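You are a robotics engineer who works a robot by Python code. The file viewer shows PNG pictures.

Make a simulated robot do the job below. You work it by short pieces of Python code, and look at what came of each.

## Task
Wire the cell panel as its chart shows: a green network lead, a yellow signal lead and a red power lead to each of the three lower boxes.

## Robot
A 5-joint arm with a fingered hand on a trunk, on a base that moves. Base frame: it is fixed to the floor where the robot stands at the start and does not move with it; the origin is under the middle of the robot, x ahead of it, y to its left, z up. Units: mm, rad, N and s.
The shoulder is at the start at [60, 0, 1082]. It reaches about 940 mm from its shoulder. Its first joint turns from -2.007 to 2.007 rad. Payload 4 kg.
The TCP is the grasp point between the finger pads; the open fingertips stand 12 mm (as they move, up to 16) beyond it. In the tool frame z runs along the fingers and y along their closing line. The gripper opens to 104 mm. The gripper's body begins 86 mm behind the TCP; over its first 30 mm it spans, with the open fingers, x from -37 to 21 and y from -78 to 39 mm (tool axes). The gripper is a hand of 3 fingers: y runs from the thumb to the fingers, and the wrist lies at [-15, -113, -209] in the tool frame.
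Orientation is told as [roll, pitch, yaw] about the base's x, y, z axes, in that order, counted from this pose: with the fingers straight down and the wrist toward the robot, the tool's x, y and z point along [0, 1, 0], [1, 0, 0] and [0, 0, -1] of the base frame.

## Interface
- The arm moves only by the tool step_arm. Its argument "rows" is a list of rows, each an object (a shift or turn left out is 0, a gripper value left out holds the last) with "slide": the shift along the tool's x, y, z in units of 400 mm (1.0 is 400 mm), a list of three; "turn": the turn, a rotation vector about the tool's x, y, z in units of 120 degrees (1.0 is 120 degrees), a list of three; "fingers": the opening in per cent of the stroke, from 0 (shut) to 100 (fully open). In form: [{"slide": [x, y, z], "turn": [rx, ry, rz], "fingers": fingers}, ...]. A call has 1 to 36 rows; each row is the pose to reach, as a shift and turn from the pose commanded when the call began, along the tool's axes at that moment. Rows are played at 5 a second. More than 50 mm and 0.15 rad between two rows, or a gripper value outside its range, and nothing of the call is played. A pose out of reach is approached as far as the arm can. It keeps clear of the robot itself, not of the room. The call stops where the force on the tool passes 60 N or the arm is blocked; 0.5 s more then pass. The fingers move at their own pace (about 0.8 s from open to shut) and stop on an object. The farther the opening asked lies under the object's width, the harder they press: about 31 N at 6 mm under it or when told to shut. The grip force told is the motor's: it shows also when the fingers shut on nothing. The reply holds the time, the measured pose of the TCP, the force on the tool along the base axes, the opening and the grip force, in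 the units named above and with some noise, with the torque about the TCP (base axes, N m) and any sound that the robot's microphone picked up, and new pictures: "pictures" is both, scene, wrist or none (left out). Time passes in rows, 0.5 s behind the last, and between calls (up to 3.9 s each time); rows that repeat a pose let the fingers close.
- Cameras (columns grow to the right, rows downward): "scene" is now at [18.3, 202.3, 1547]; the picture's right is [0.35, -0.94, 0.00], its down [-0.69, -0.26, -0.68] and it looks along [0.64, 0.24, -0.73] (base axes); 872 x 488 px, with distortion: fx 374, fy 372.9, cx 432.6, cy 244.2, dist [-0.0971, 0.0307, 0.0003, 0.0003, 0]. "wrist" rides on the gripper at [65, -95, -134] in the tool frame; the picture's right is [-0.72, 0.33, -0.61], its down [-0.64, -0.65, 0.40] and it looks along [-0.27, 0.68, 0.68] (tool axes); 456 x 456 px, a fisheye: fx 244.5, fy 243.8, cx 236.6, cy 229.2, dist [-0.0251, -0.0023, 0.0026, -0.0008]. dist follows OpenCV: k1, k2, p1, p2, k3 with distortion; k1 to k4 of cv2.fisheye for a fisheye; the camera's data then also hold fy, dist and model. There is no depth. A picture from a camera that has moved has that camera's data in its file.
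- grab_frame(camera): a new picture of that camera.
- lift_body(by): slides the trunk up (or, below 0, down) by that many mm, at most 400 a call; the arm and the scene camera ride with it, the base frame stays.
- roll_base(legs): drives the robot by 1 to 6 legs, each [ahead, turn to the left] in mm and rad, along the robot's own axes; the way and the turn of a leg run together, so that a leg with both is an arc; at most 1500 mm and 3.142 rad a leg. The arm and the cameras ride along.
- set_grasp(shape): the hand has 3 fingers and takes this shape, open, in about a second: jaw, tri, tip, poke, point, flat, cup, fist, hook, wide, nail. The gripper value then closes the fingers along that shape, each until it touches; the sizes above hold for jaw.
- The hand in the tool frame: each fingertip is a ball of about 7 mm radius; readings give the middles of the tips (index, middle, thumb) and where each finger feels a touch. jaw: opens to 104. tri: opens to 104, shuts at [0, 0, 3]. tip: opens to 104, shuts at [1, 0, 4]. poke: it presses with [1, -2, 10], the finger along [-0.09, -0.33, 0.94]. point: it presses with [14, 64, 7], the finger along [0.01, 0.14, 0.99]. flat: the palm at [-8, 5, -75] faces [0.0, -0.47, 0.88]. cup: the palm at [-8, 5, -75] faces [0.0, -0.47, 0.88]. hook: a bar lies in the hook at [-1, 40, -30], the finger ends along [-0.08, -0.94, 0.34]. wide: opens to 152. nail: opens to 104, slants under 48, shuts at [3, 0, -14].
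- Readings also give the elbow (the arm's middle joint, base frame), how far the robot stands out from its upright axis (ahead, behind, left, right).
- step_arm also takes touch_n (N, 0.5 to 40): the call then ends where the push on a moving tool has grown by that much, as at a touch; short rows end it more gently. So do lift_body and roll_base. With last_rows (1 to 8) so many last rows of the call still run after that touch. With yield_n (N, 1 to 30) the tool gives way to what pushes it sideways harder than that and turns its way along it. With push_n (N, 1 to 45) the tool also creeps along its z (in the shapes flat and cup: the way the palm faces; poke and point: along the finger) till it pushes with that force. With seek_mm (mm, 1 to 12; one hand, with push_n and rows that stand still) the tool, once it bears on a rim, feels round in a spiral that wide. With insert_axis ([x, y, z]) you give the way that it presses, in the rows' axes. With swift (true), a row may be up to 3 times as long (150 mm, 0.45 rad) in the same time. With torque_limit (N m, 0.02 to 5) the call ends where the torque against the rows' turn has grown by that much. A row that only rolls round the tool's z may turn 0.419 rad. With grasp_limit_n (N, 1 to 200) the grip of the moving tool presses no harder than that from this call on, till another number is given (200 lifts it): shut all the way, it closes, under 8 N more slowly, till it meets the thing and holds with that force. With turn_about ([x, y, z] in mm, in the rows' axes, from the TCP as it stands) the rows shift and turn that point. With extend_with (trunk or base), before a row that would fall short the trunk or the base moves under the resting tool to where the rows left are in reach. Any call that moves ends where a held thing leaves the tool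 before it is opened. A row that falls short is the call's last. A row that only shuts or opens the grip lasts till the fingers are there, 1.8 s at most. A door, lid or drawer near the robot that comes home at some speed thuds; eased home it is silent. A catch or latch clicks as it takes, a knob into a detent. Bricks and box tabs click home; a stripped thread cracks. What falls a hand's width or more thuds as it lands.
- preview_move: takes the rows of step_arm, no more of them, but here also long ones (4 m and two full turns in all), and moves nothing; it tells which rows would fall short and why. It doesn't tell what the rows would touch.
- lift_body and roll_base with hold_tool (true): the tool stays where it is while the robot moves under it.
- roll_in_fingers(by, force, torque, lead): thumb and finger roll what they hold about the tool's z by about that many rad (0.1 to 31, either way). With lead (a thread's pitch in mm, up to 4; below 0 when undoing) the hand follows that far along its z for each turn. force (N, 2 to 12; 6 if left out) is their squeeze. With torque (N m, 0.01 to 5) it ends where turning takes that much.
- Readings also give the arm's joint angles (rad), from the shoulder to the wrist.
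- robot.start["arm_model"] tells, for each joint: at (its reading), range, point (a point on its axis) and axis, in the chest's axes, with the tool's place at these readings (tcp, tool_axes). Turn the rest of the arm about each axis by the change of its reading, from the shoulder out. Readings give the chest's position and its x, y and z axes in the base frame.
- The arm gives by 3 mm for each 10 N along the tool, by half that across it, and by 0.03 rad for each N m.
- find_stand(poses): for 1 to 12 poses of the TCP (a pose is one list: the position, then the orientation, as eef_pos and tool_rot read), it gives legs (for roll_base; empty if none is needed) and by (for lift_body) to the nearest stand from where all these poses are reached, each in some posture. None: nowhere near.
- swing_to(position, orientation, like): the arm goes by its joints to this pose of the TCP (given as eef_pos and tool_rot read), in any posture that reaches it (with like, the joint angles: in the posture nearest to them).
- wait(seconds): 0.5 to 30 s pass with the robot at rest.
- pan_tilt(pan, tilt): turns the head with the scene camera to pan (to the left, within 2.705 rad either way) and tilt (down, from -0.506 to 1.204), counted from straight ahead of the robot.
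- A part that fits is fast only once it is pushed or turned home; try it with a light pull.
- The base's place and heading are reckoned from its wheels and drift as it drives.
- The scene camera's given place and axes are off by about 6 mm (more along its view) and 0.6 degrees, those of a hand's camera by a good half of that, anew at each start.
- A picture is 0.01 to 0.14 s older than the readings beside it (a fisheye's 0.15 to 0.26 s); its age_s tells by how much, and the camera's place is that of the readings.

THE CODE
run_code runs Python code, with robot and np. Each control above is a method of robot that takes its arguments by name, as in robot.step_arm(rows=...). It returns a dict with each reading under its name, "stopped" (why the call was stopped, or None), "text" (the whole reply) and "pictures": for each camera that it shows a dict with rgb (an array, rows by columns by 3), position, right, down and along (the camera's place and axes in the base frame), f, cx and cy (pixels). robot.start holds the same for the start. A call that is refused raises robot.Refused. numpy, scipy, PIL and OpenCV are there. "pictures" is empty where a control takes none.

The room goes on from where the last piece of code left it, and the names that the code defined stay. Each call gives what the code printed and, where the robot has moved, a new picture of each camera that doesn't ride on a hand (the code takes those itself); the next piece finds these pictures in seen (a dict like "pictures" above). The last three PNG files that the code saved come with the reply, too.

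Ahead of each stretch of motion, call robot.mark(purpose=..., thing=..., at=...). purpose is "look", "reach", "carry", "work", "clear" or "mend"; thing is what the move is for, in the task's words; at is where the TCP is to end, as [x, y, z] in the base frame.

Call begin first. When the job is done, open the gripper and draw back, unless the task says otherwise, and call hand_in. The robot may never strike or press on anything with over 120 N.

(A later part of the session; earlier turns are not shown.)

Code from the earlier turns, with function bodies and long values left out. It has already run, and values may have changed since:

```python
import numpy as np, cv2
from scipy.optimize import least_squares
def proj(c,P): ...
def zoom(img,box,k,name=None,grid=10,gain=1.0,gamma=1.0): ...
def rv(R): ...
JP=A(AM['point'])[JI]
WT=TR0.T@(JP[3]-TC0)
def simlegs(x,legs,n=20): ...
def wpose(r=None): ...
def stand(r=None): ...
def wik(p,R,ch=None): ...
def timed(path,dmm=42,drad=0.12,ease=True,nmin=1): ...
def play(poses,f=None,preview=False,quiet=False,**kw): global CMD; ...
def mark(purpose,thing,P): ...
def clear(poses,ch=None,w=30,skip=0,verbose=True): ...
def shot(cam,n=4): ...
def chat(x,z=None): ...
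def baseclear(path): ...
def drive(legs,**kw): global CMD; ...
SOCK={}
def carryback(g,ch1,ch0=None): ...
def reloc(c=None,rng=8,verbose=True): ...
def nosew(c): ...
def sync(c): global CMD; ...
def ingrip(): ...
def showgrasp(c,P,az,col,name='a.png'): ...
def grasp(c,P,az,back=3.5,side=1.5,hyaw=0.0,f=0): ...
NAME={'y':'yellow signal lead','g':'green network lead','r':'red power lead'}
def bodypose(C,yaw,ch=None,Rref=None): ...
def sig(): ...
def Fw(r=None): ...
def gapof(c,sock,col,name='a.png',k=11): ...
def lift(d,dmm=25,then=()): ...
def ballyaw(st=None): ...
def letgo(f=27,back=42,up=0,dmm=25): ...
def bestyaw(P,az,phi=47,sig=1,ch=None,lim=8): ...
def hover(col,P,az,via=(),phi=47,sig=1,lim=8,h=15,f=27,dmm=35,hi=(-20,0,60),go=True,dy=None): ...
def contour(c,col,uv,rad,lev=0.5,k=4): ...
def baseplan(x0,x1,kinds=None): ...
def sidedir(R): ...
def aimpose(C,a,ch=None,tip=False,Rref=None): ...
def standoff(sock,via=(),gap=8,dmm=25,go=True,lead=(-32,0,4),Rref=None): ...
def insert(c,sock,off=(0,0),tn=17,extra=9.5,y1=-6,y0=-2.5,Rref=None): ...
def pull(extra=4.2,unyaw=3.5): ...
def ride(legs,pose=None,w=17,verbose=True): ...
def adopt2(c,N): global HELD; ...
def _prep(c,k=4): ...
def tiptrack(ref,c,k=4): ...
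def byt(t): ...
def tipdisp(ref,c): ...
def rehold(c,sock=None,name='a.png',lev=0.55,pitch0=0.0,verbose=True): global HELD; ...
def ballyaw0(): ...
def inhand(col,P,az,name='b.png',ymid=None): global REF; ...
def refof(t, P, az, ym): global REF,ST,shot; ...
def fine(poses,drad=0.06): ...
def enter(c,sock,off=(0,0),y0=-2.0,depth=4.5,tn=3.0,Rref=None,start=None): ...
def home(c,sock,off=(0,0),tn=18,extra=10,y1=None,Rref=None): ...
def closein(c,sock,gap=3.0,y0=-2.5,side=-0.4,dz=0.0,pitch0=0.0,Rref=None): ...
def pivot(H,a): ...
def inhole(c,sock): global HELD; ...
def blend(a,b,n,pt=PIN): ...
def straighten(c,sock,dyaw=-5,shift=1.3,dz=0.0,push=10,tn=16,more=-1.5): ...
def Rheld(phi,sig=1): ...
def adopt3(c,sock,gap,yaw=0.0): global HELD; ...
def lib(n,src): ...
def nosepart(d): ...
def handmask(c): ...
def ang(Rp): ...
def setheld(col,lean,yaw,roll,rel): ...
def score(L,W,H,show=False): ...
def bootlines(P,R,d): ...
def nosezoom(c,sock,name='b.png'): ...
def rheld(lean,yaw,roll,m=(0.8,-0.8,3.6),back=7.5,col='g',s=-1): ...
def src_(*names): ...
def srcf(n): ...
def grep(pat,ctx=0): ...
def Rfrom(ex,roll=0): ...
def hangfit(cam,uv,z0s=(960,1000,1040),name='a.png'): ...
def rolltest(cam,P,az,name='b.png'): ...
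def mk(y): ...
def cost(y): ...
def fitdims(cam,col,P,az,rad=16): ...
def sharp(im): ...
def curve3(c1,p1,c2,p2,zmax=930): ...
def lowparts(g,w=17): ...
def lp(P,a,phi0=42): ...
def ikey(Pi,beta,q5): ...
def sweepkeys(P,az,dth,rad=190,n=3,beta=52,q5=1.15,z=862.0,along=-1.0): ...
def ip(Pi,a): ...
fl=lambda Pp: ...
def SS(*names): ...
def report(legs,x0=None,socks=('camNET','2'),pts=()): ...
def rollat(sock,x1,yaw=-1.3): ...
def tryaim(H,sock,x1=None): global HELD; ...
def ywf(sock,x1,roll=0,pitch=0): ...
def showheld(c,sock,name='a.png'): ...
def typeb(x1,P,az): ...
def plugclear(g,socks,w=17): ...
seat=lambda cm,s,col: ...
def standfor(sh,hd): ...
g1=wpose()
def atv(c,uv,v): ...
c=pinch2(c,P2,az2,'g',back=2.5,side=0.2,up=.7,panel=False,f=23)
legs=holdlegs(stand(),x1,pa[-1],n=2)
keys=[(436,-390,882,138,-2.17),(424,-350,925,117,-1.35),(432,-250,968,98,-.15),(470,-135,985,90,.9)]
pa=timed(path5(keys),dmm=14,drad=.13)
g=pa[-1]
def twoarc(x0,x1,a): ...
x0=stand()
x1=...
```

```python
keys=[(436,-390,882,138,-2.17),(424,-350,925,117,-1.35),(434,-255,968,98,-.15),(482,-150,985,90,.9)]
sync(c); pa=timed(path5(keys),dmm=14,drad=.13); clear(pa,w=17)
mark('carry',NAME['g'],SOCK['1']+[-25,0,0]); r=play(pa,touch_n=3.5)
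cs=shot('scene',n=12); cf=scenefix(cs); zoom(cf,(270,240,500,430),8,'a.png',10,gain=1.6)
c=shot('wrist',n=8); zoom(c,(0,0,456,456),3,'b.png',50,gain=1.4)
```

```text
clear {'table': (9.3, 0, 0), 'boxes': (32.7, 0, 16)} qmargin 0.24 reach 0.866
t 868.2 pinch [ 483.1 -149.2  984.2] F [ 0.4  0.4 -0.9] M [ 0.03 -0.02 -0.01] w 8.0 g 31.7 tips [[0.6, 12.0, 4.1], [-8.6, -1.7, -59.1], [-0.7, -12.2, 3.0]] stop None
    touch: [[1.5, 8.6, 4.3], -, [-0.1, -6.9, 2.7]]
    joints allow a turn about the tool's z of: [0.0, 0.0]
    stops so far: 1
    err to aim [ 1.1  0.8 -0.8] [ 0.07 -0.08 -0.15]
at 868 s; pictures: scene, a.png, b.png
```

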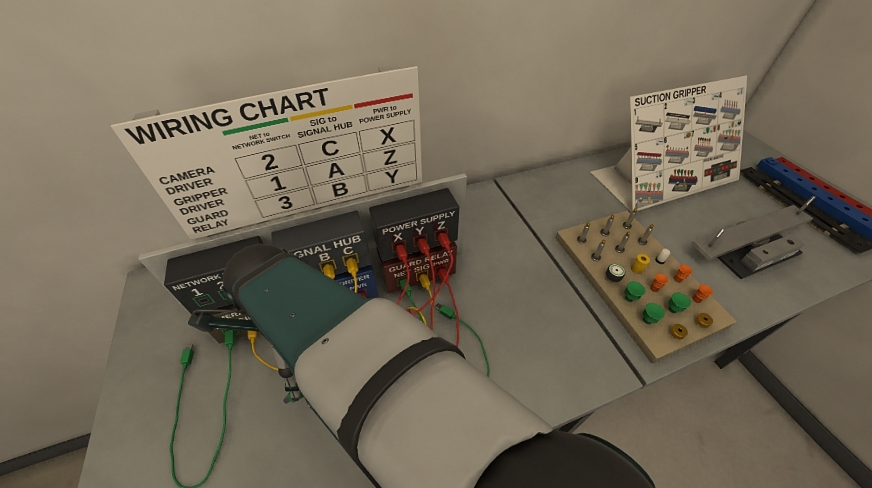

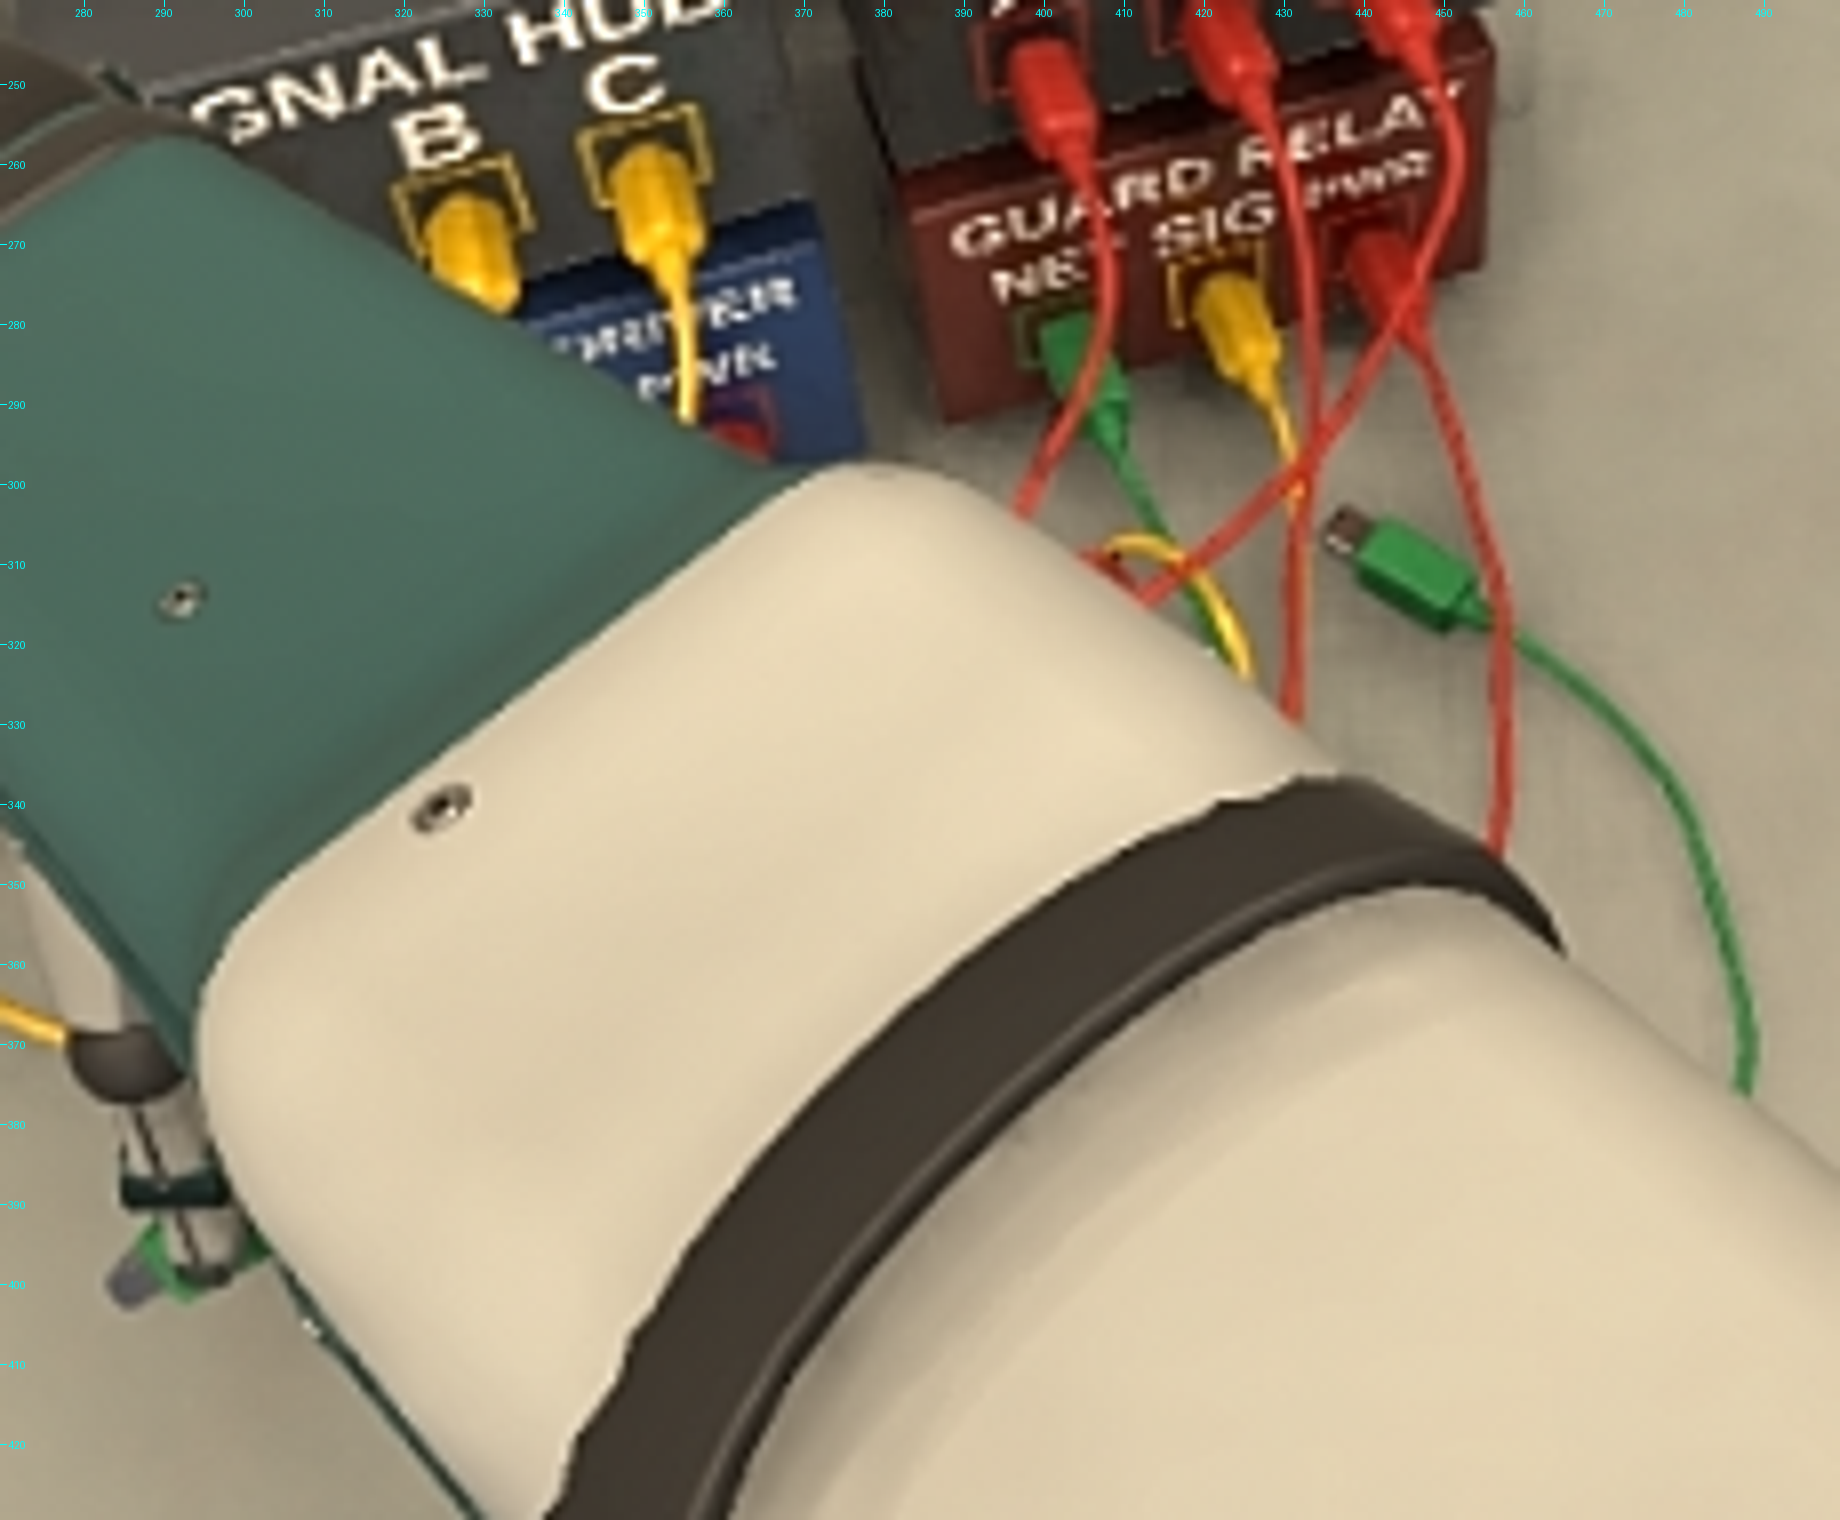

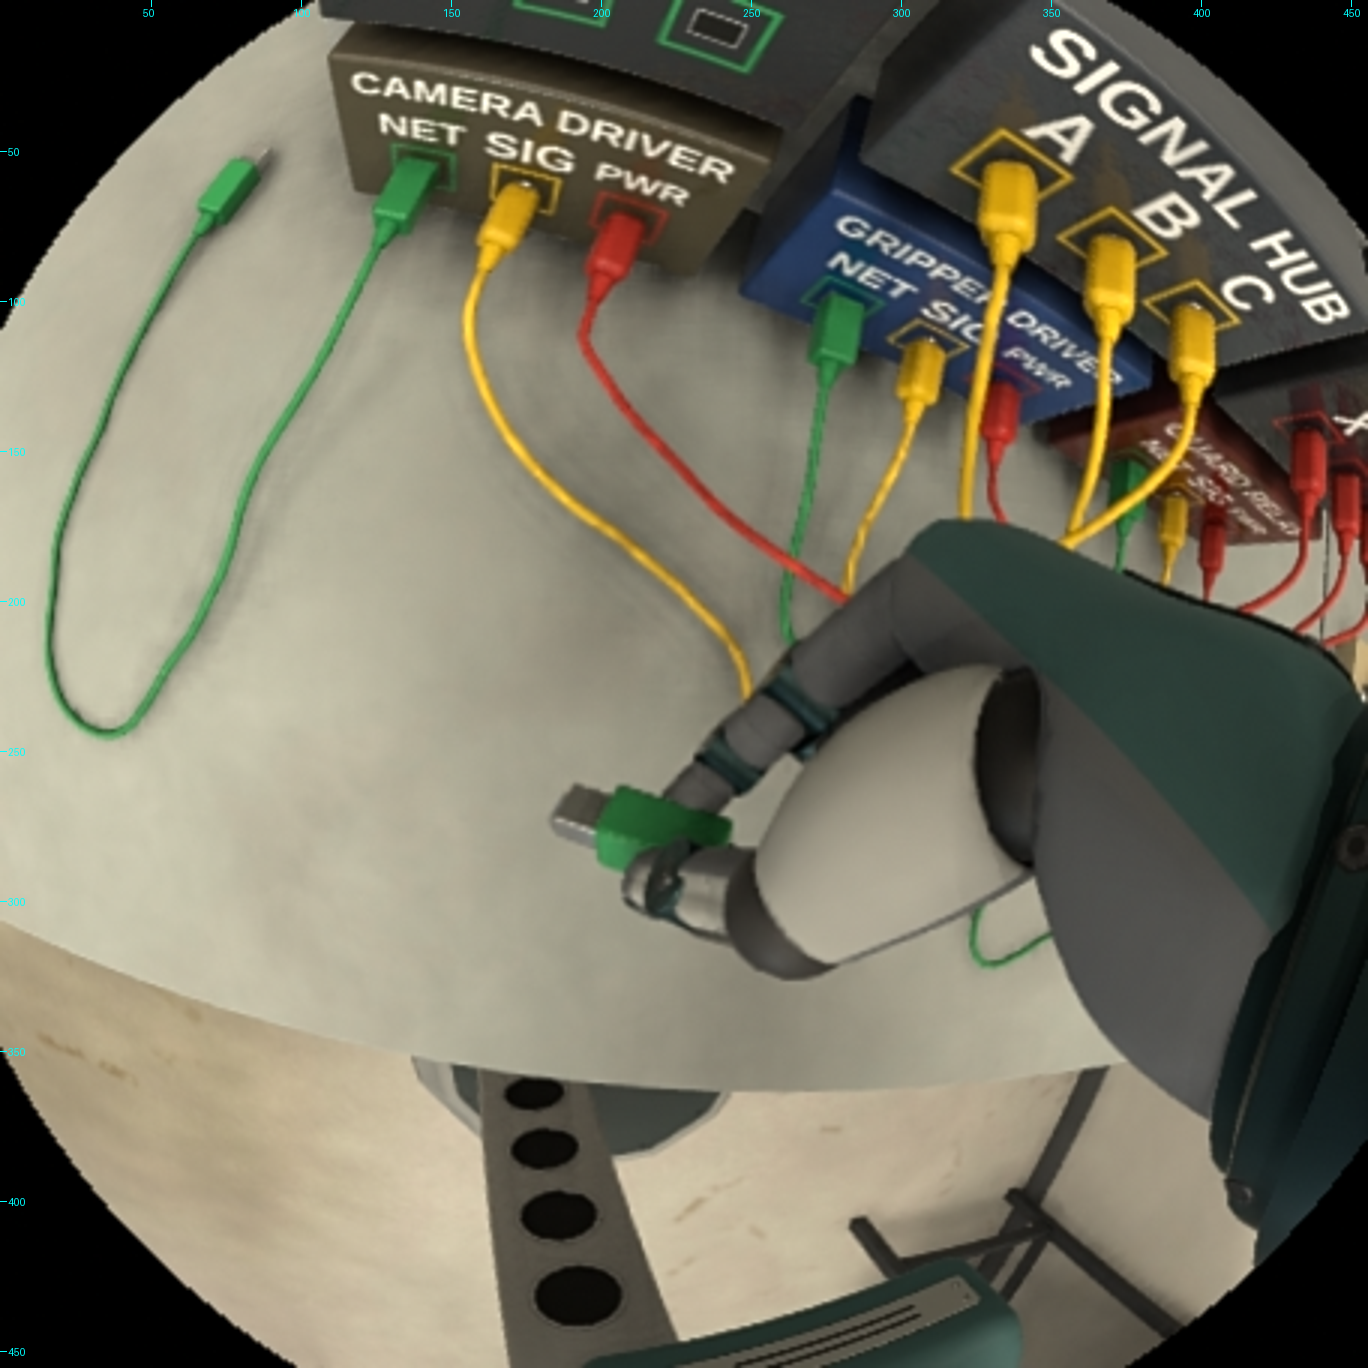

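```python
c=reloc(c); showheld(c,'3'); x0=stand(); g=wpose(); x1=standfor((183,538),-142)
L=twoarc(x0,x1,-680); pth=simlegs(x0,L,10); qs=[wik(g[0],g[1],chat(x)) for x in pth[:11]]; ge=carryback(g,chat(pth[10]),chat(pth[-1]))
print(np.round(L,2).tolist(),baseclear(pth),'rr %.3f'%max(q[2] for q in qs),pth[10].round(2),ge[0].round())
assert max(q[2] for q in qs)<.965 and baseclear(pth)['legL']>17
r=drive(L[:1],hold_tool=True); g1=wpose(); print((g1[0]-g[0]).round(1),np.degrees(rv(g1[1]@g[1].T)).round(1))
c=reloc(rng=25); c=reloc(); print(stand())
cs=shot('scene',n=12); cf=scenefix(cs)
```

```text
panel n 150 med px 0.05 shift [ 1.6 -1.7 -1.6] rot [-0.41  0.22 -0.52] sd [0.34 0.26 0.25]
[[-680.0, -0.69], [-344.76, -0.51]] {'legL': 22, 'barL': 42, 'edge': 287} rr 0.977 [ 23.85 303.52  -1.96] [407. -50. 986.]
Traceback (most recent call last):
  File "code497", line 4, in <module>
    assert max(q[2] for q in qs)<.965 and baseclear(pth)['legL']>17
           ^^^^^^^^^^^^^^^^^^^^^^^^^^^^^^^^^^^^^^^^^^^^^^^^^^^^^^^^
AssertionError
at 868 s; pictures: a.png
```

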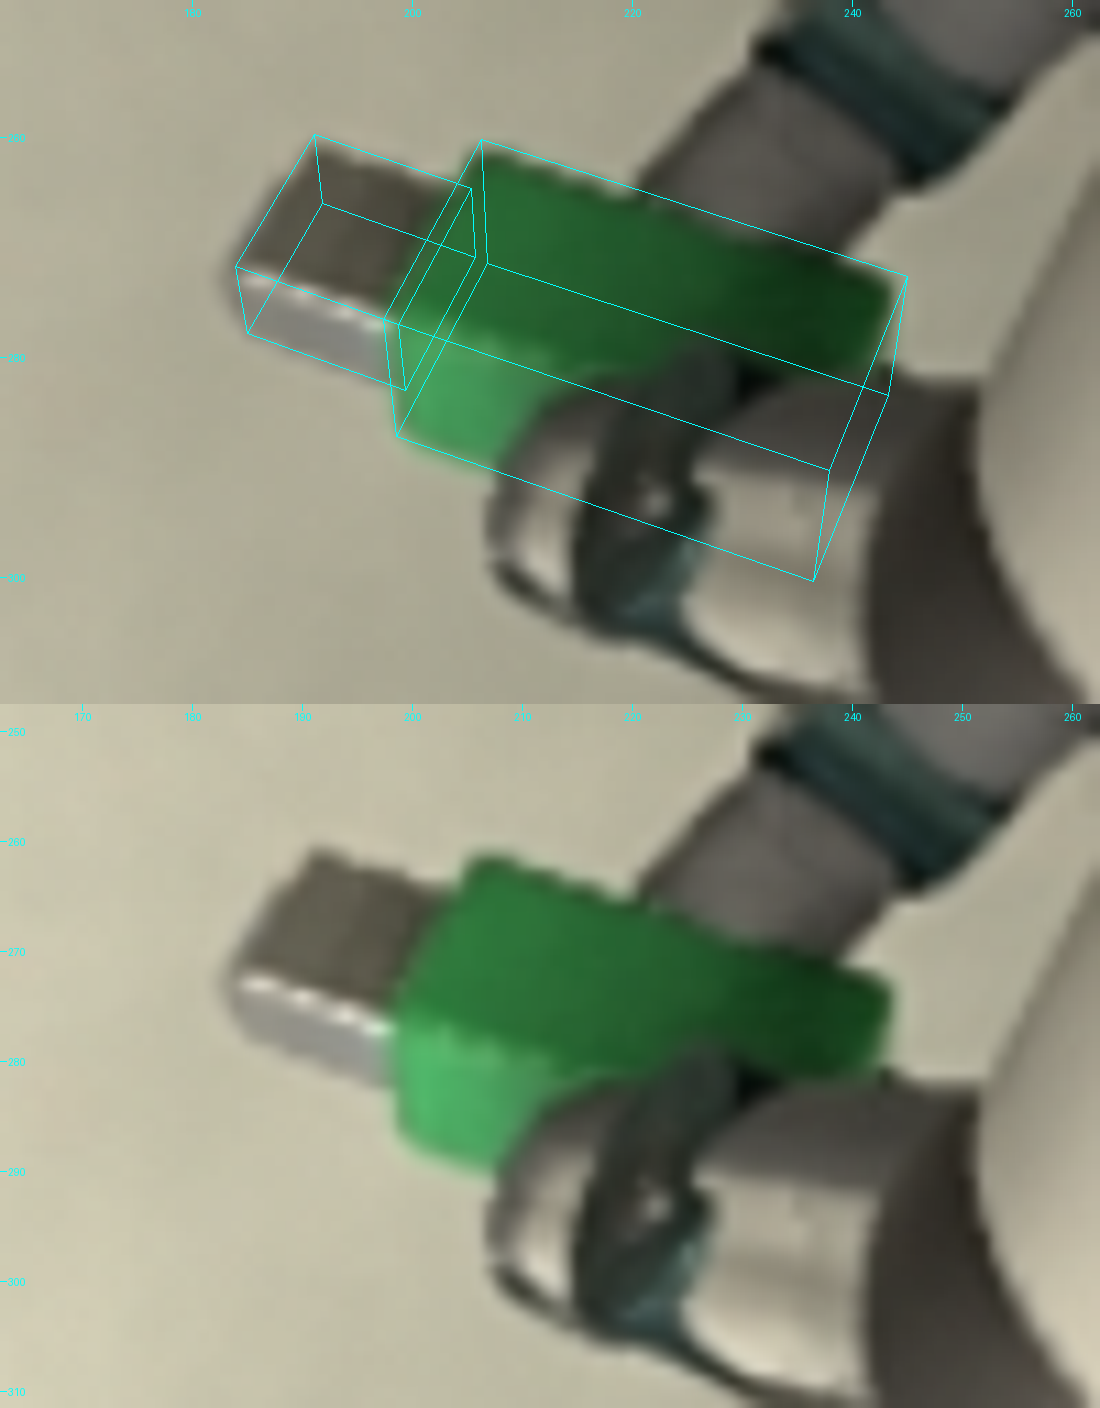

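```python
L=twoarc(x0,x1,-630); pth=simlegs(x0,L,10); qs=[wik(g[0],g[1],chat(x)) for x in pth[:11]]; ge=carryback(g,chat(pth[10]),chat(pth[-1]))
print(np.round(L,2).tolist(),baseclear(pth),'rr %.3f'%max(q[2] for q in qs),pth[10].round(2),ge[0].round())
assert max(q[2] for q in qs)<.965 and baseclear(pth)['legL']>17
r=drive(L[:1],hold_tool=True); g1=wpose(); print((g1[0]-g[0]).round(1),np.degrees(rv(g1[1]@g[1].T)).round(1))
c=reloc(rng=25); c=reloc(); print(stand())
cs=shot('scene',n=12); cf=scenefix(cs)
```

```text
[[-630.0, -0.63], [-395.93, -0.57]] {'legL': 22, 'barL': 43, 'edge': 288} rr 0.955 [  3.18 257.18  -1.9 ] [412. -31. 986.]
t 881.3 pinch [ 484.4 -151.5  983. ] F [0.7 1.1 0.4] M [0. 0. 0.] w 8.0 g 31.1 tips [[0.6, 12.0, 4.1], [-8.6, -1.7, -59.1], [-0.7, -12.2, 3.0]] stop None
    touch: [[0.7, 9.3, 4.5], -, [0.0, -6.7, 3.0]]
    stops so far: 1
stand [ -0.822 251.304  -1.892] wanted [  3.181 257.101  -1.904]
[0.8 0.2 0. ] [-0.2 -0.1  0.4]
panel n 158 med px 0.05 shift [-0.7  5.1 -0.2] rot [-0.23  0.03  0.08] sd [0.3  0.26 0.22]
panel n 158 med px 0.05 shift [ 0.1  0.6 -0.3] rot [-0.23  0.02  0.  ] sd [0.29 0.26 0.22]
[ -2.157 255.008  -1.891]
at 881 s; pictures: scene
```

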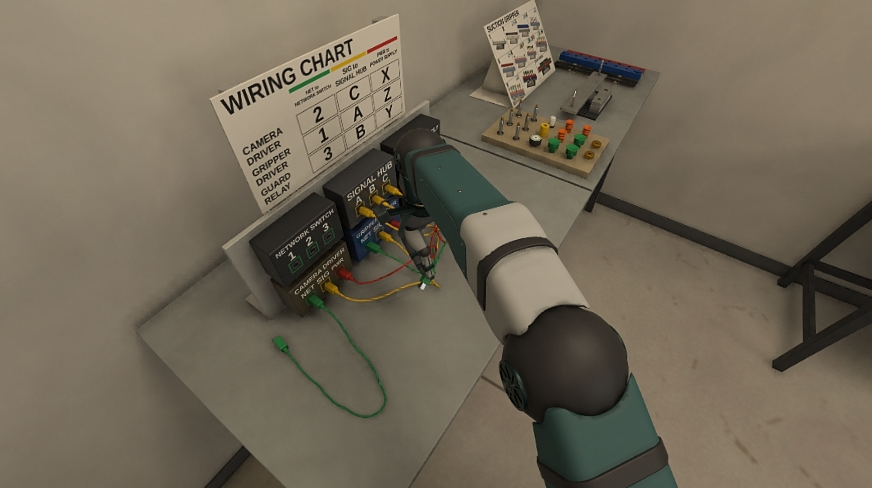

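```python
zoom(cf,(330,190,480,320),12,'a.png',10,gain=1.8); CS_M=cf
x0=stand()
for hd in (-134,-138,-142,-146):
    x1=standfor((183,538),hd)
    s=least_squares(lambda y:(simlegs(x0,[[y[0]*100,y[1]]],10)[-1]-x1)*[.01,.01,.7],[-4,-.5]); L=[[s.x[0]*100,s.x[1]]]; pth=simlegs(x0,L,10); ge=carryback(wpose(),chat(x0),chat(pth[-1])); ch=chat(pth[-1])
    print(hd,np.round(L,2),baseclear(pth),(ch[0]+ch[1]@JP[1]).round(),round(np.degrees(pth[-1,2])),ge[0].round(),ywf('1',pth[-1]))
```

```text
-134 [[-402.48   -0.56]] {'legL': 29, 'barL': 50, 'edge': 295} [ 176.  545. 1079.] -141 [420. -18. 986.] -0.1
-138 [[-402.19   -0.59]] {'legL': 28, 'barL': 48, 'edge': 294} [ 179.  542. 1079.] -142 [408. -27. 986.] -0.2
-142 [[-401.66   -0.61]] {'legL': 27, 'barL': 46, 'edge': 292} [ 182.  540. 1079.] -143 [396. -35. 986.] -0.2
-146 [[-400.91   -0.64]] {'legL': 25, 'barL': 44, 'edge': 291} [ 184.  537. 1079.] -145 [384. -43. 986.] -0.2
at 881 s; pictures: a.png
```

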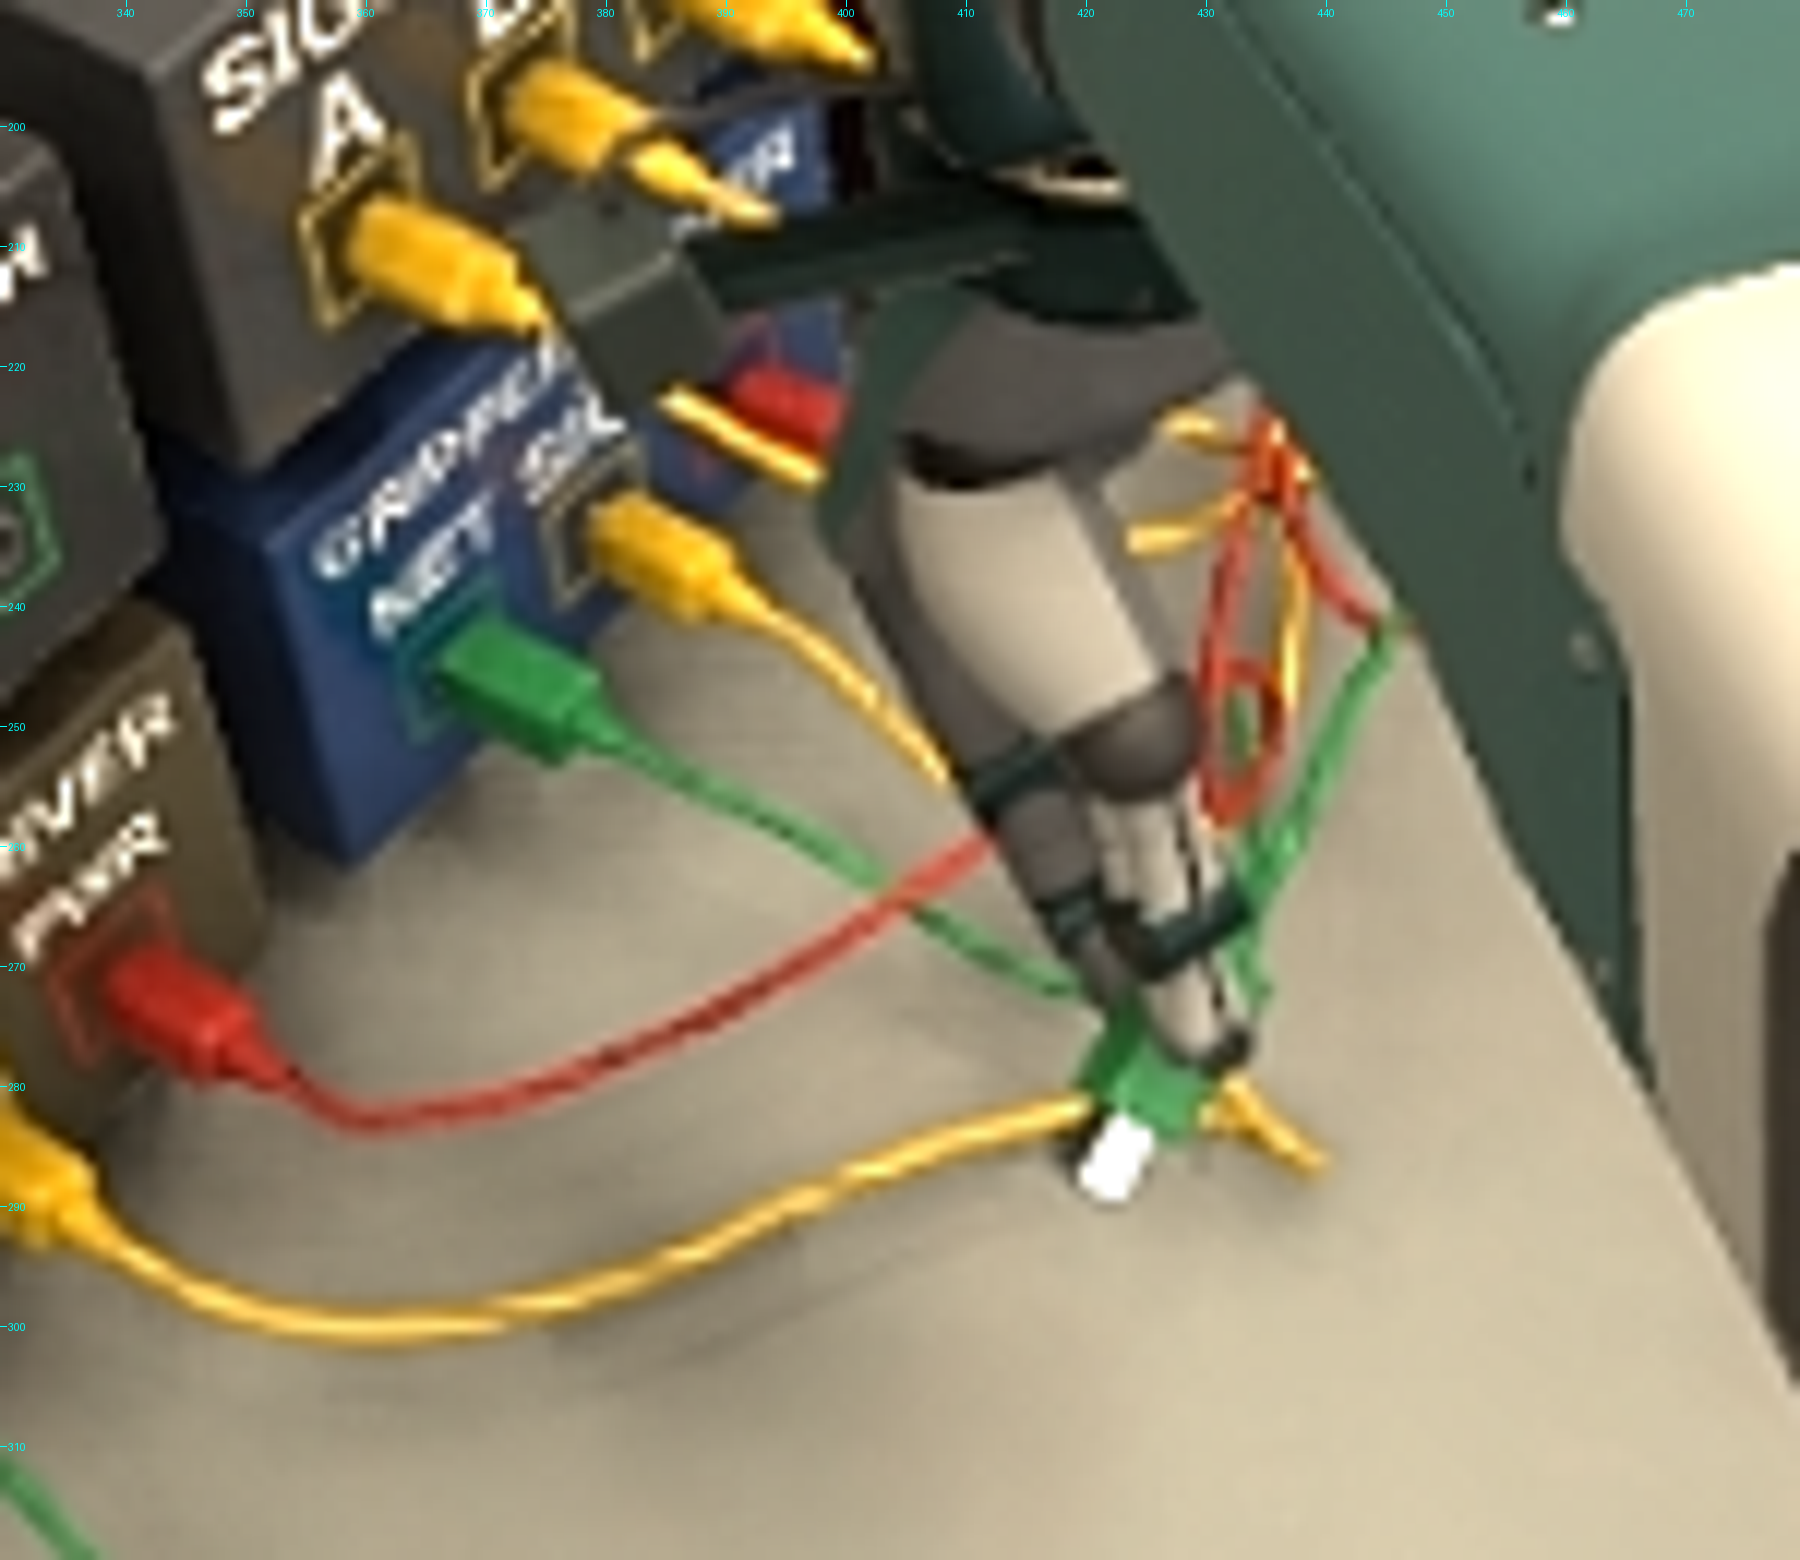

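```python
r=drive([[-402,-.58]]); c=reloc(rng=25); c=reloc(); print(stand(),ywf('1',stand()),key5().round(2),plugax(wpose()))
showheld(c,'1')
cs=shot('scene',n=8); cf=scenefix(cs); zoom(c,(0,0,456,456),3,'b.png',50,gain=1.4)
```

```text
t 884.0 pinch [416.2 -25.2 983.4] F [-0.2 -1.  -1.1] M [0.01 0.02 0.05] w 8.0 g 30.7 tips [[0.6, 12.0, 4.1], [-8.6, -1.7, -59.1], [-0.7, -12.2, 3.0]] stop None
    touch: [[1.1, 9.5, 3.1], -, [-0.2, -6.7, 3.4]]
    stops so far: 1
stand [227.492 577.46   -2.465] wanted [224.878 579.955  -2.471]
panel n 38 med px 0.07 shift [3.  9.6 1.2] rot [0.01 0.01 0.24] sd [1.52 1.27 1.32]
panel n 38 med px 0.07 shift [-0.3 -0.1  0.3] rot [0.   0.01 0.05] sd [1.54 1.37 1.3 ]
[227.229 585.796  -2.46 ] -0.6 [418.99 -15.88 984.83  89.73  -0.17] (55, -28)
at 885 s; pictures: scene, a.png, b.png
```

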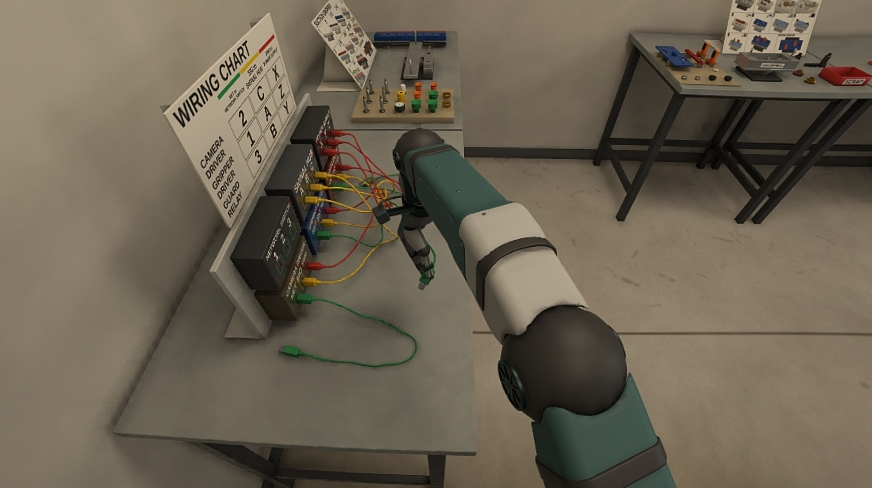

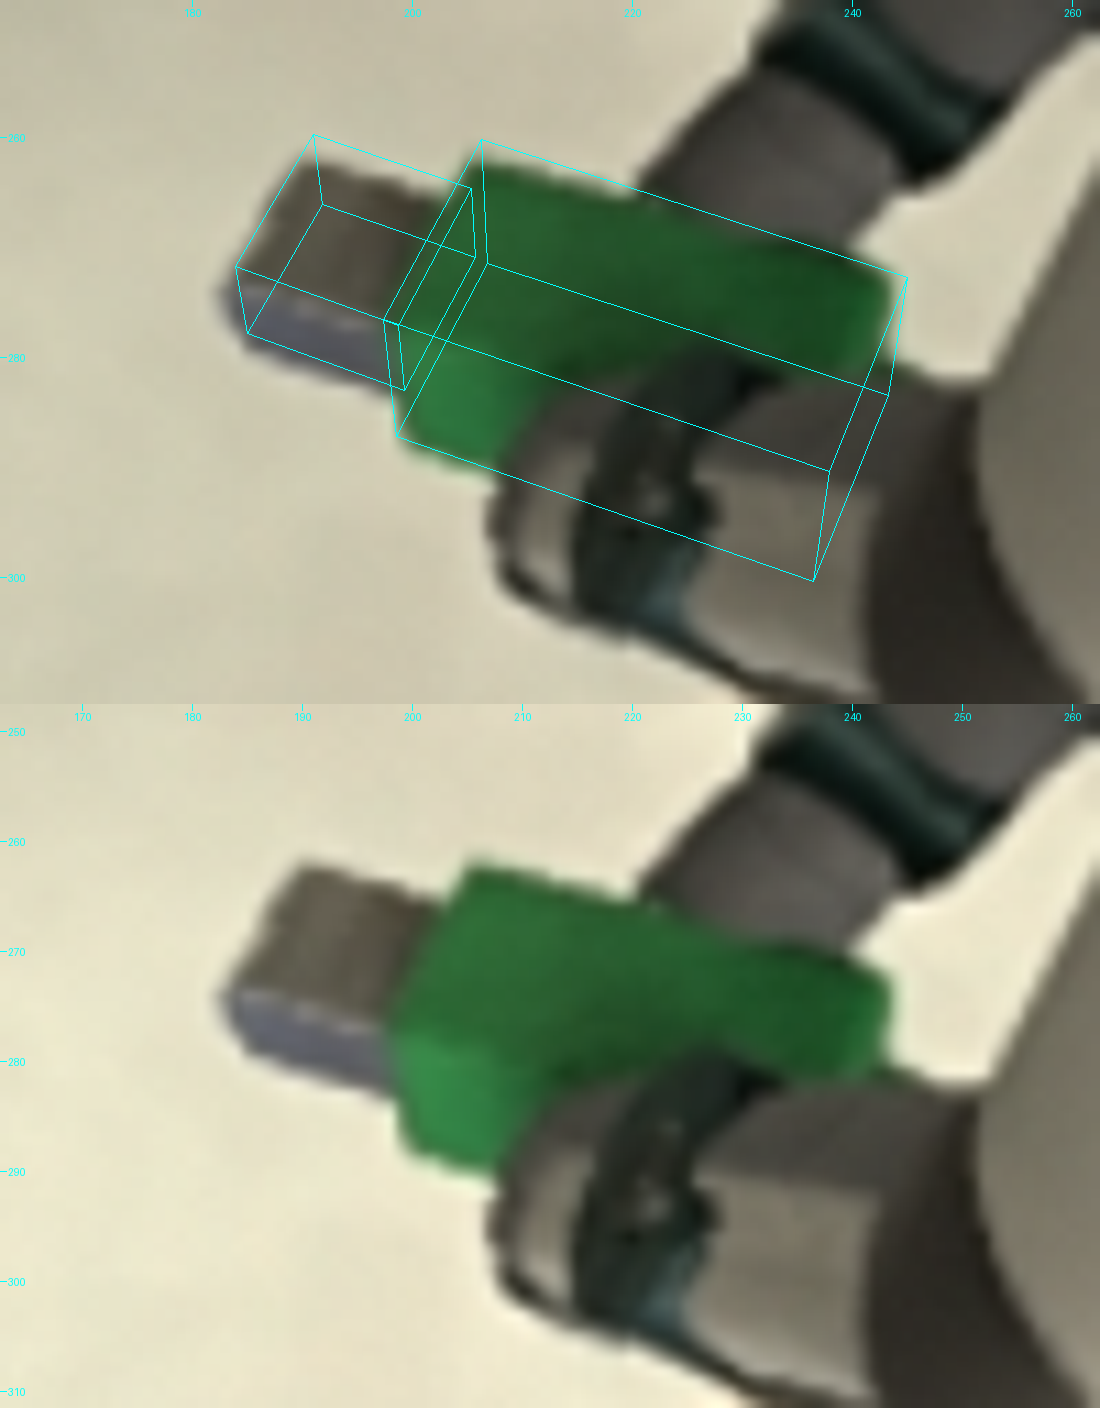

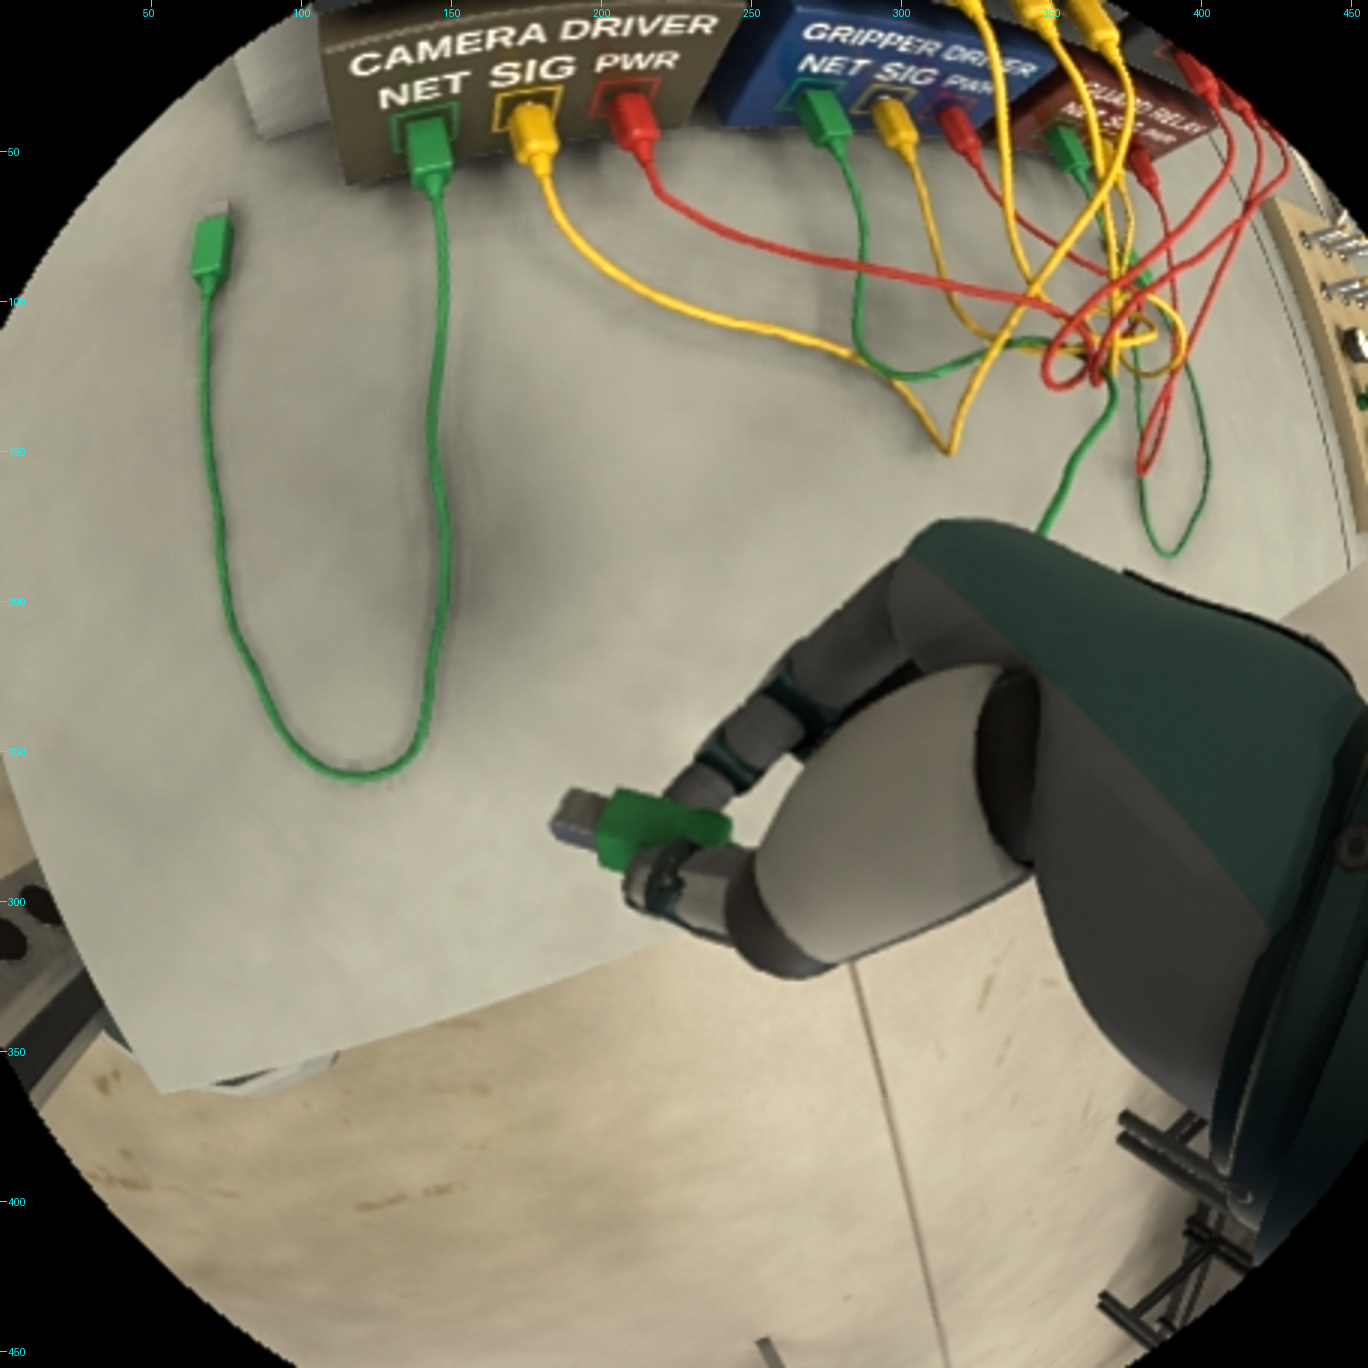

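```python
sync(c); S=SOCK['1']
pa=tosock('1',[(505,-32,1003,72,.42)],gap=9,yaw=-1.5,lead=(-40,-2,4),go=False,dmm=28)
for g in pa[::3]+pa[-1:]: print(key5(g).round(1),plugax(g))
assert min(v[0] for v in clear(pa,w=17,verbose=False)[0].values())>5
mark('carry',NAME['g'],pa[-1][0]); r=play(pa+pa[-1:],f=0)
c=reloc(rng=15); c=reloc(); n,Rp=nosew(c); print((n-S).round(1),ang(Rp)); showheld(c,'1')
cs=shot('scene',n=16); cf=scenefix(cs); uv=np.round(proj(cf,S)); zoom(cf,(uv[0]-20,uv[1]-40,uv[0]+70,uv[1]+40),16,'b.png',5,gain=1.8)
zoom(c,(0,0,456,456),3,'c.png',50,gain=1.4)
```

```text
clear {'boxes': (25.9, 12, 1)} qmargin 0.42 reach 0.956
13 rows; roll 0.8 [ 653.46  -11.77 1010.12   40.47    0.89]
[423.1 -18.  985.3  89.1  -0.1] (53, -29)
[473.3 -30.4 997.7  79.4   0.2] (28, -30)
[ 536.8  -28.7 1007.3   61.5    0.6] (8, -21)
[ 597.5  -16.8 1013.2   40.4    0.8] (-1, -4)
[ 653.5  -11.8 1010.1   40.5    0.9] (-2, 0)
[ 653.5  -11.8 1010.1   40.5    0.9] (-2, 0)
t 887.8 pinch [ 652.7  -10.9 1010.8] F [-0.6 -0.6  0. ] M [0.02 0.01 0.  ] w 8.1 g 31.0 tips [[0.6, 12.0, 4.1], [-8.6, -1.7, -59.1], [-0.7, -12.2, 3.0]] stop None
    touch: [[0.5, 8.9, 3.0], -, [0.3, -7.0, 2.6]]
    joints allow a turn about the tool's z of: [0.0, 0.0]
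    stops so far: 1
    err to aim [-0.8  0.9  0.7] [0.04 0.01 0.03]
panel n 45 med px 0.07 shift [ 1.3  0.6 -0.2] rot [-0.01  0.03 -0.45] sd [0.76 0.65 1.  ]
panel n 43 med px 0.07 shift [ 0.3 -0.2 -0.3] rot [-0.01  0.04 -0.01] sd [0.78 0.67 1.03]
[-9.1  1.1 -0.4] [-1.9 -0.1  0.8]
at 888 s; pictures: scene, a.png, b.png, c.png
```

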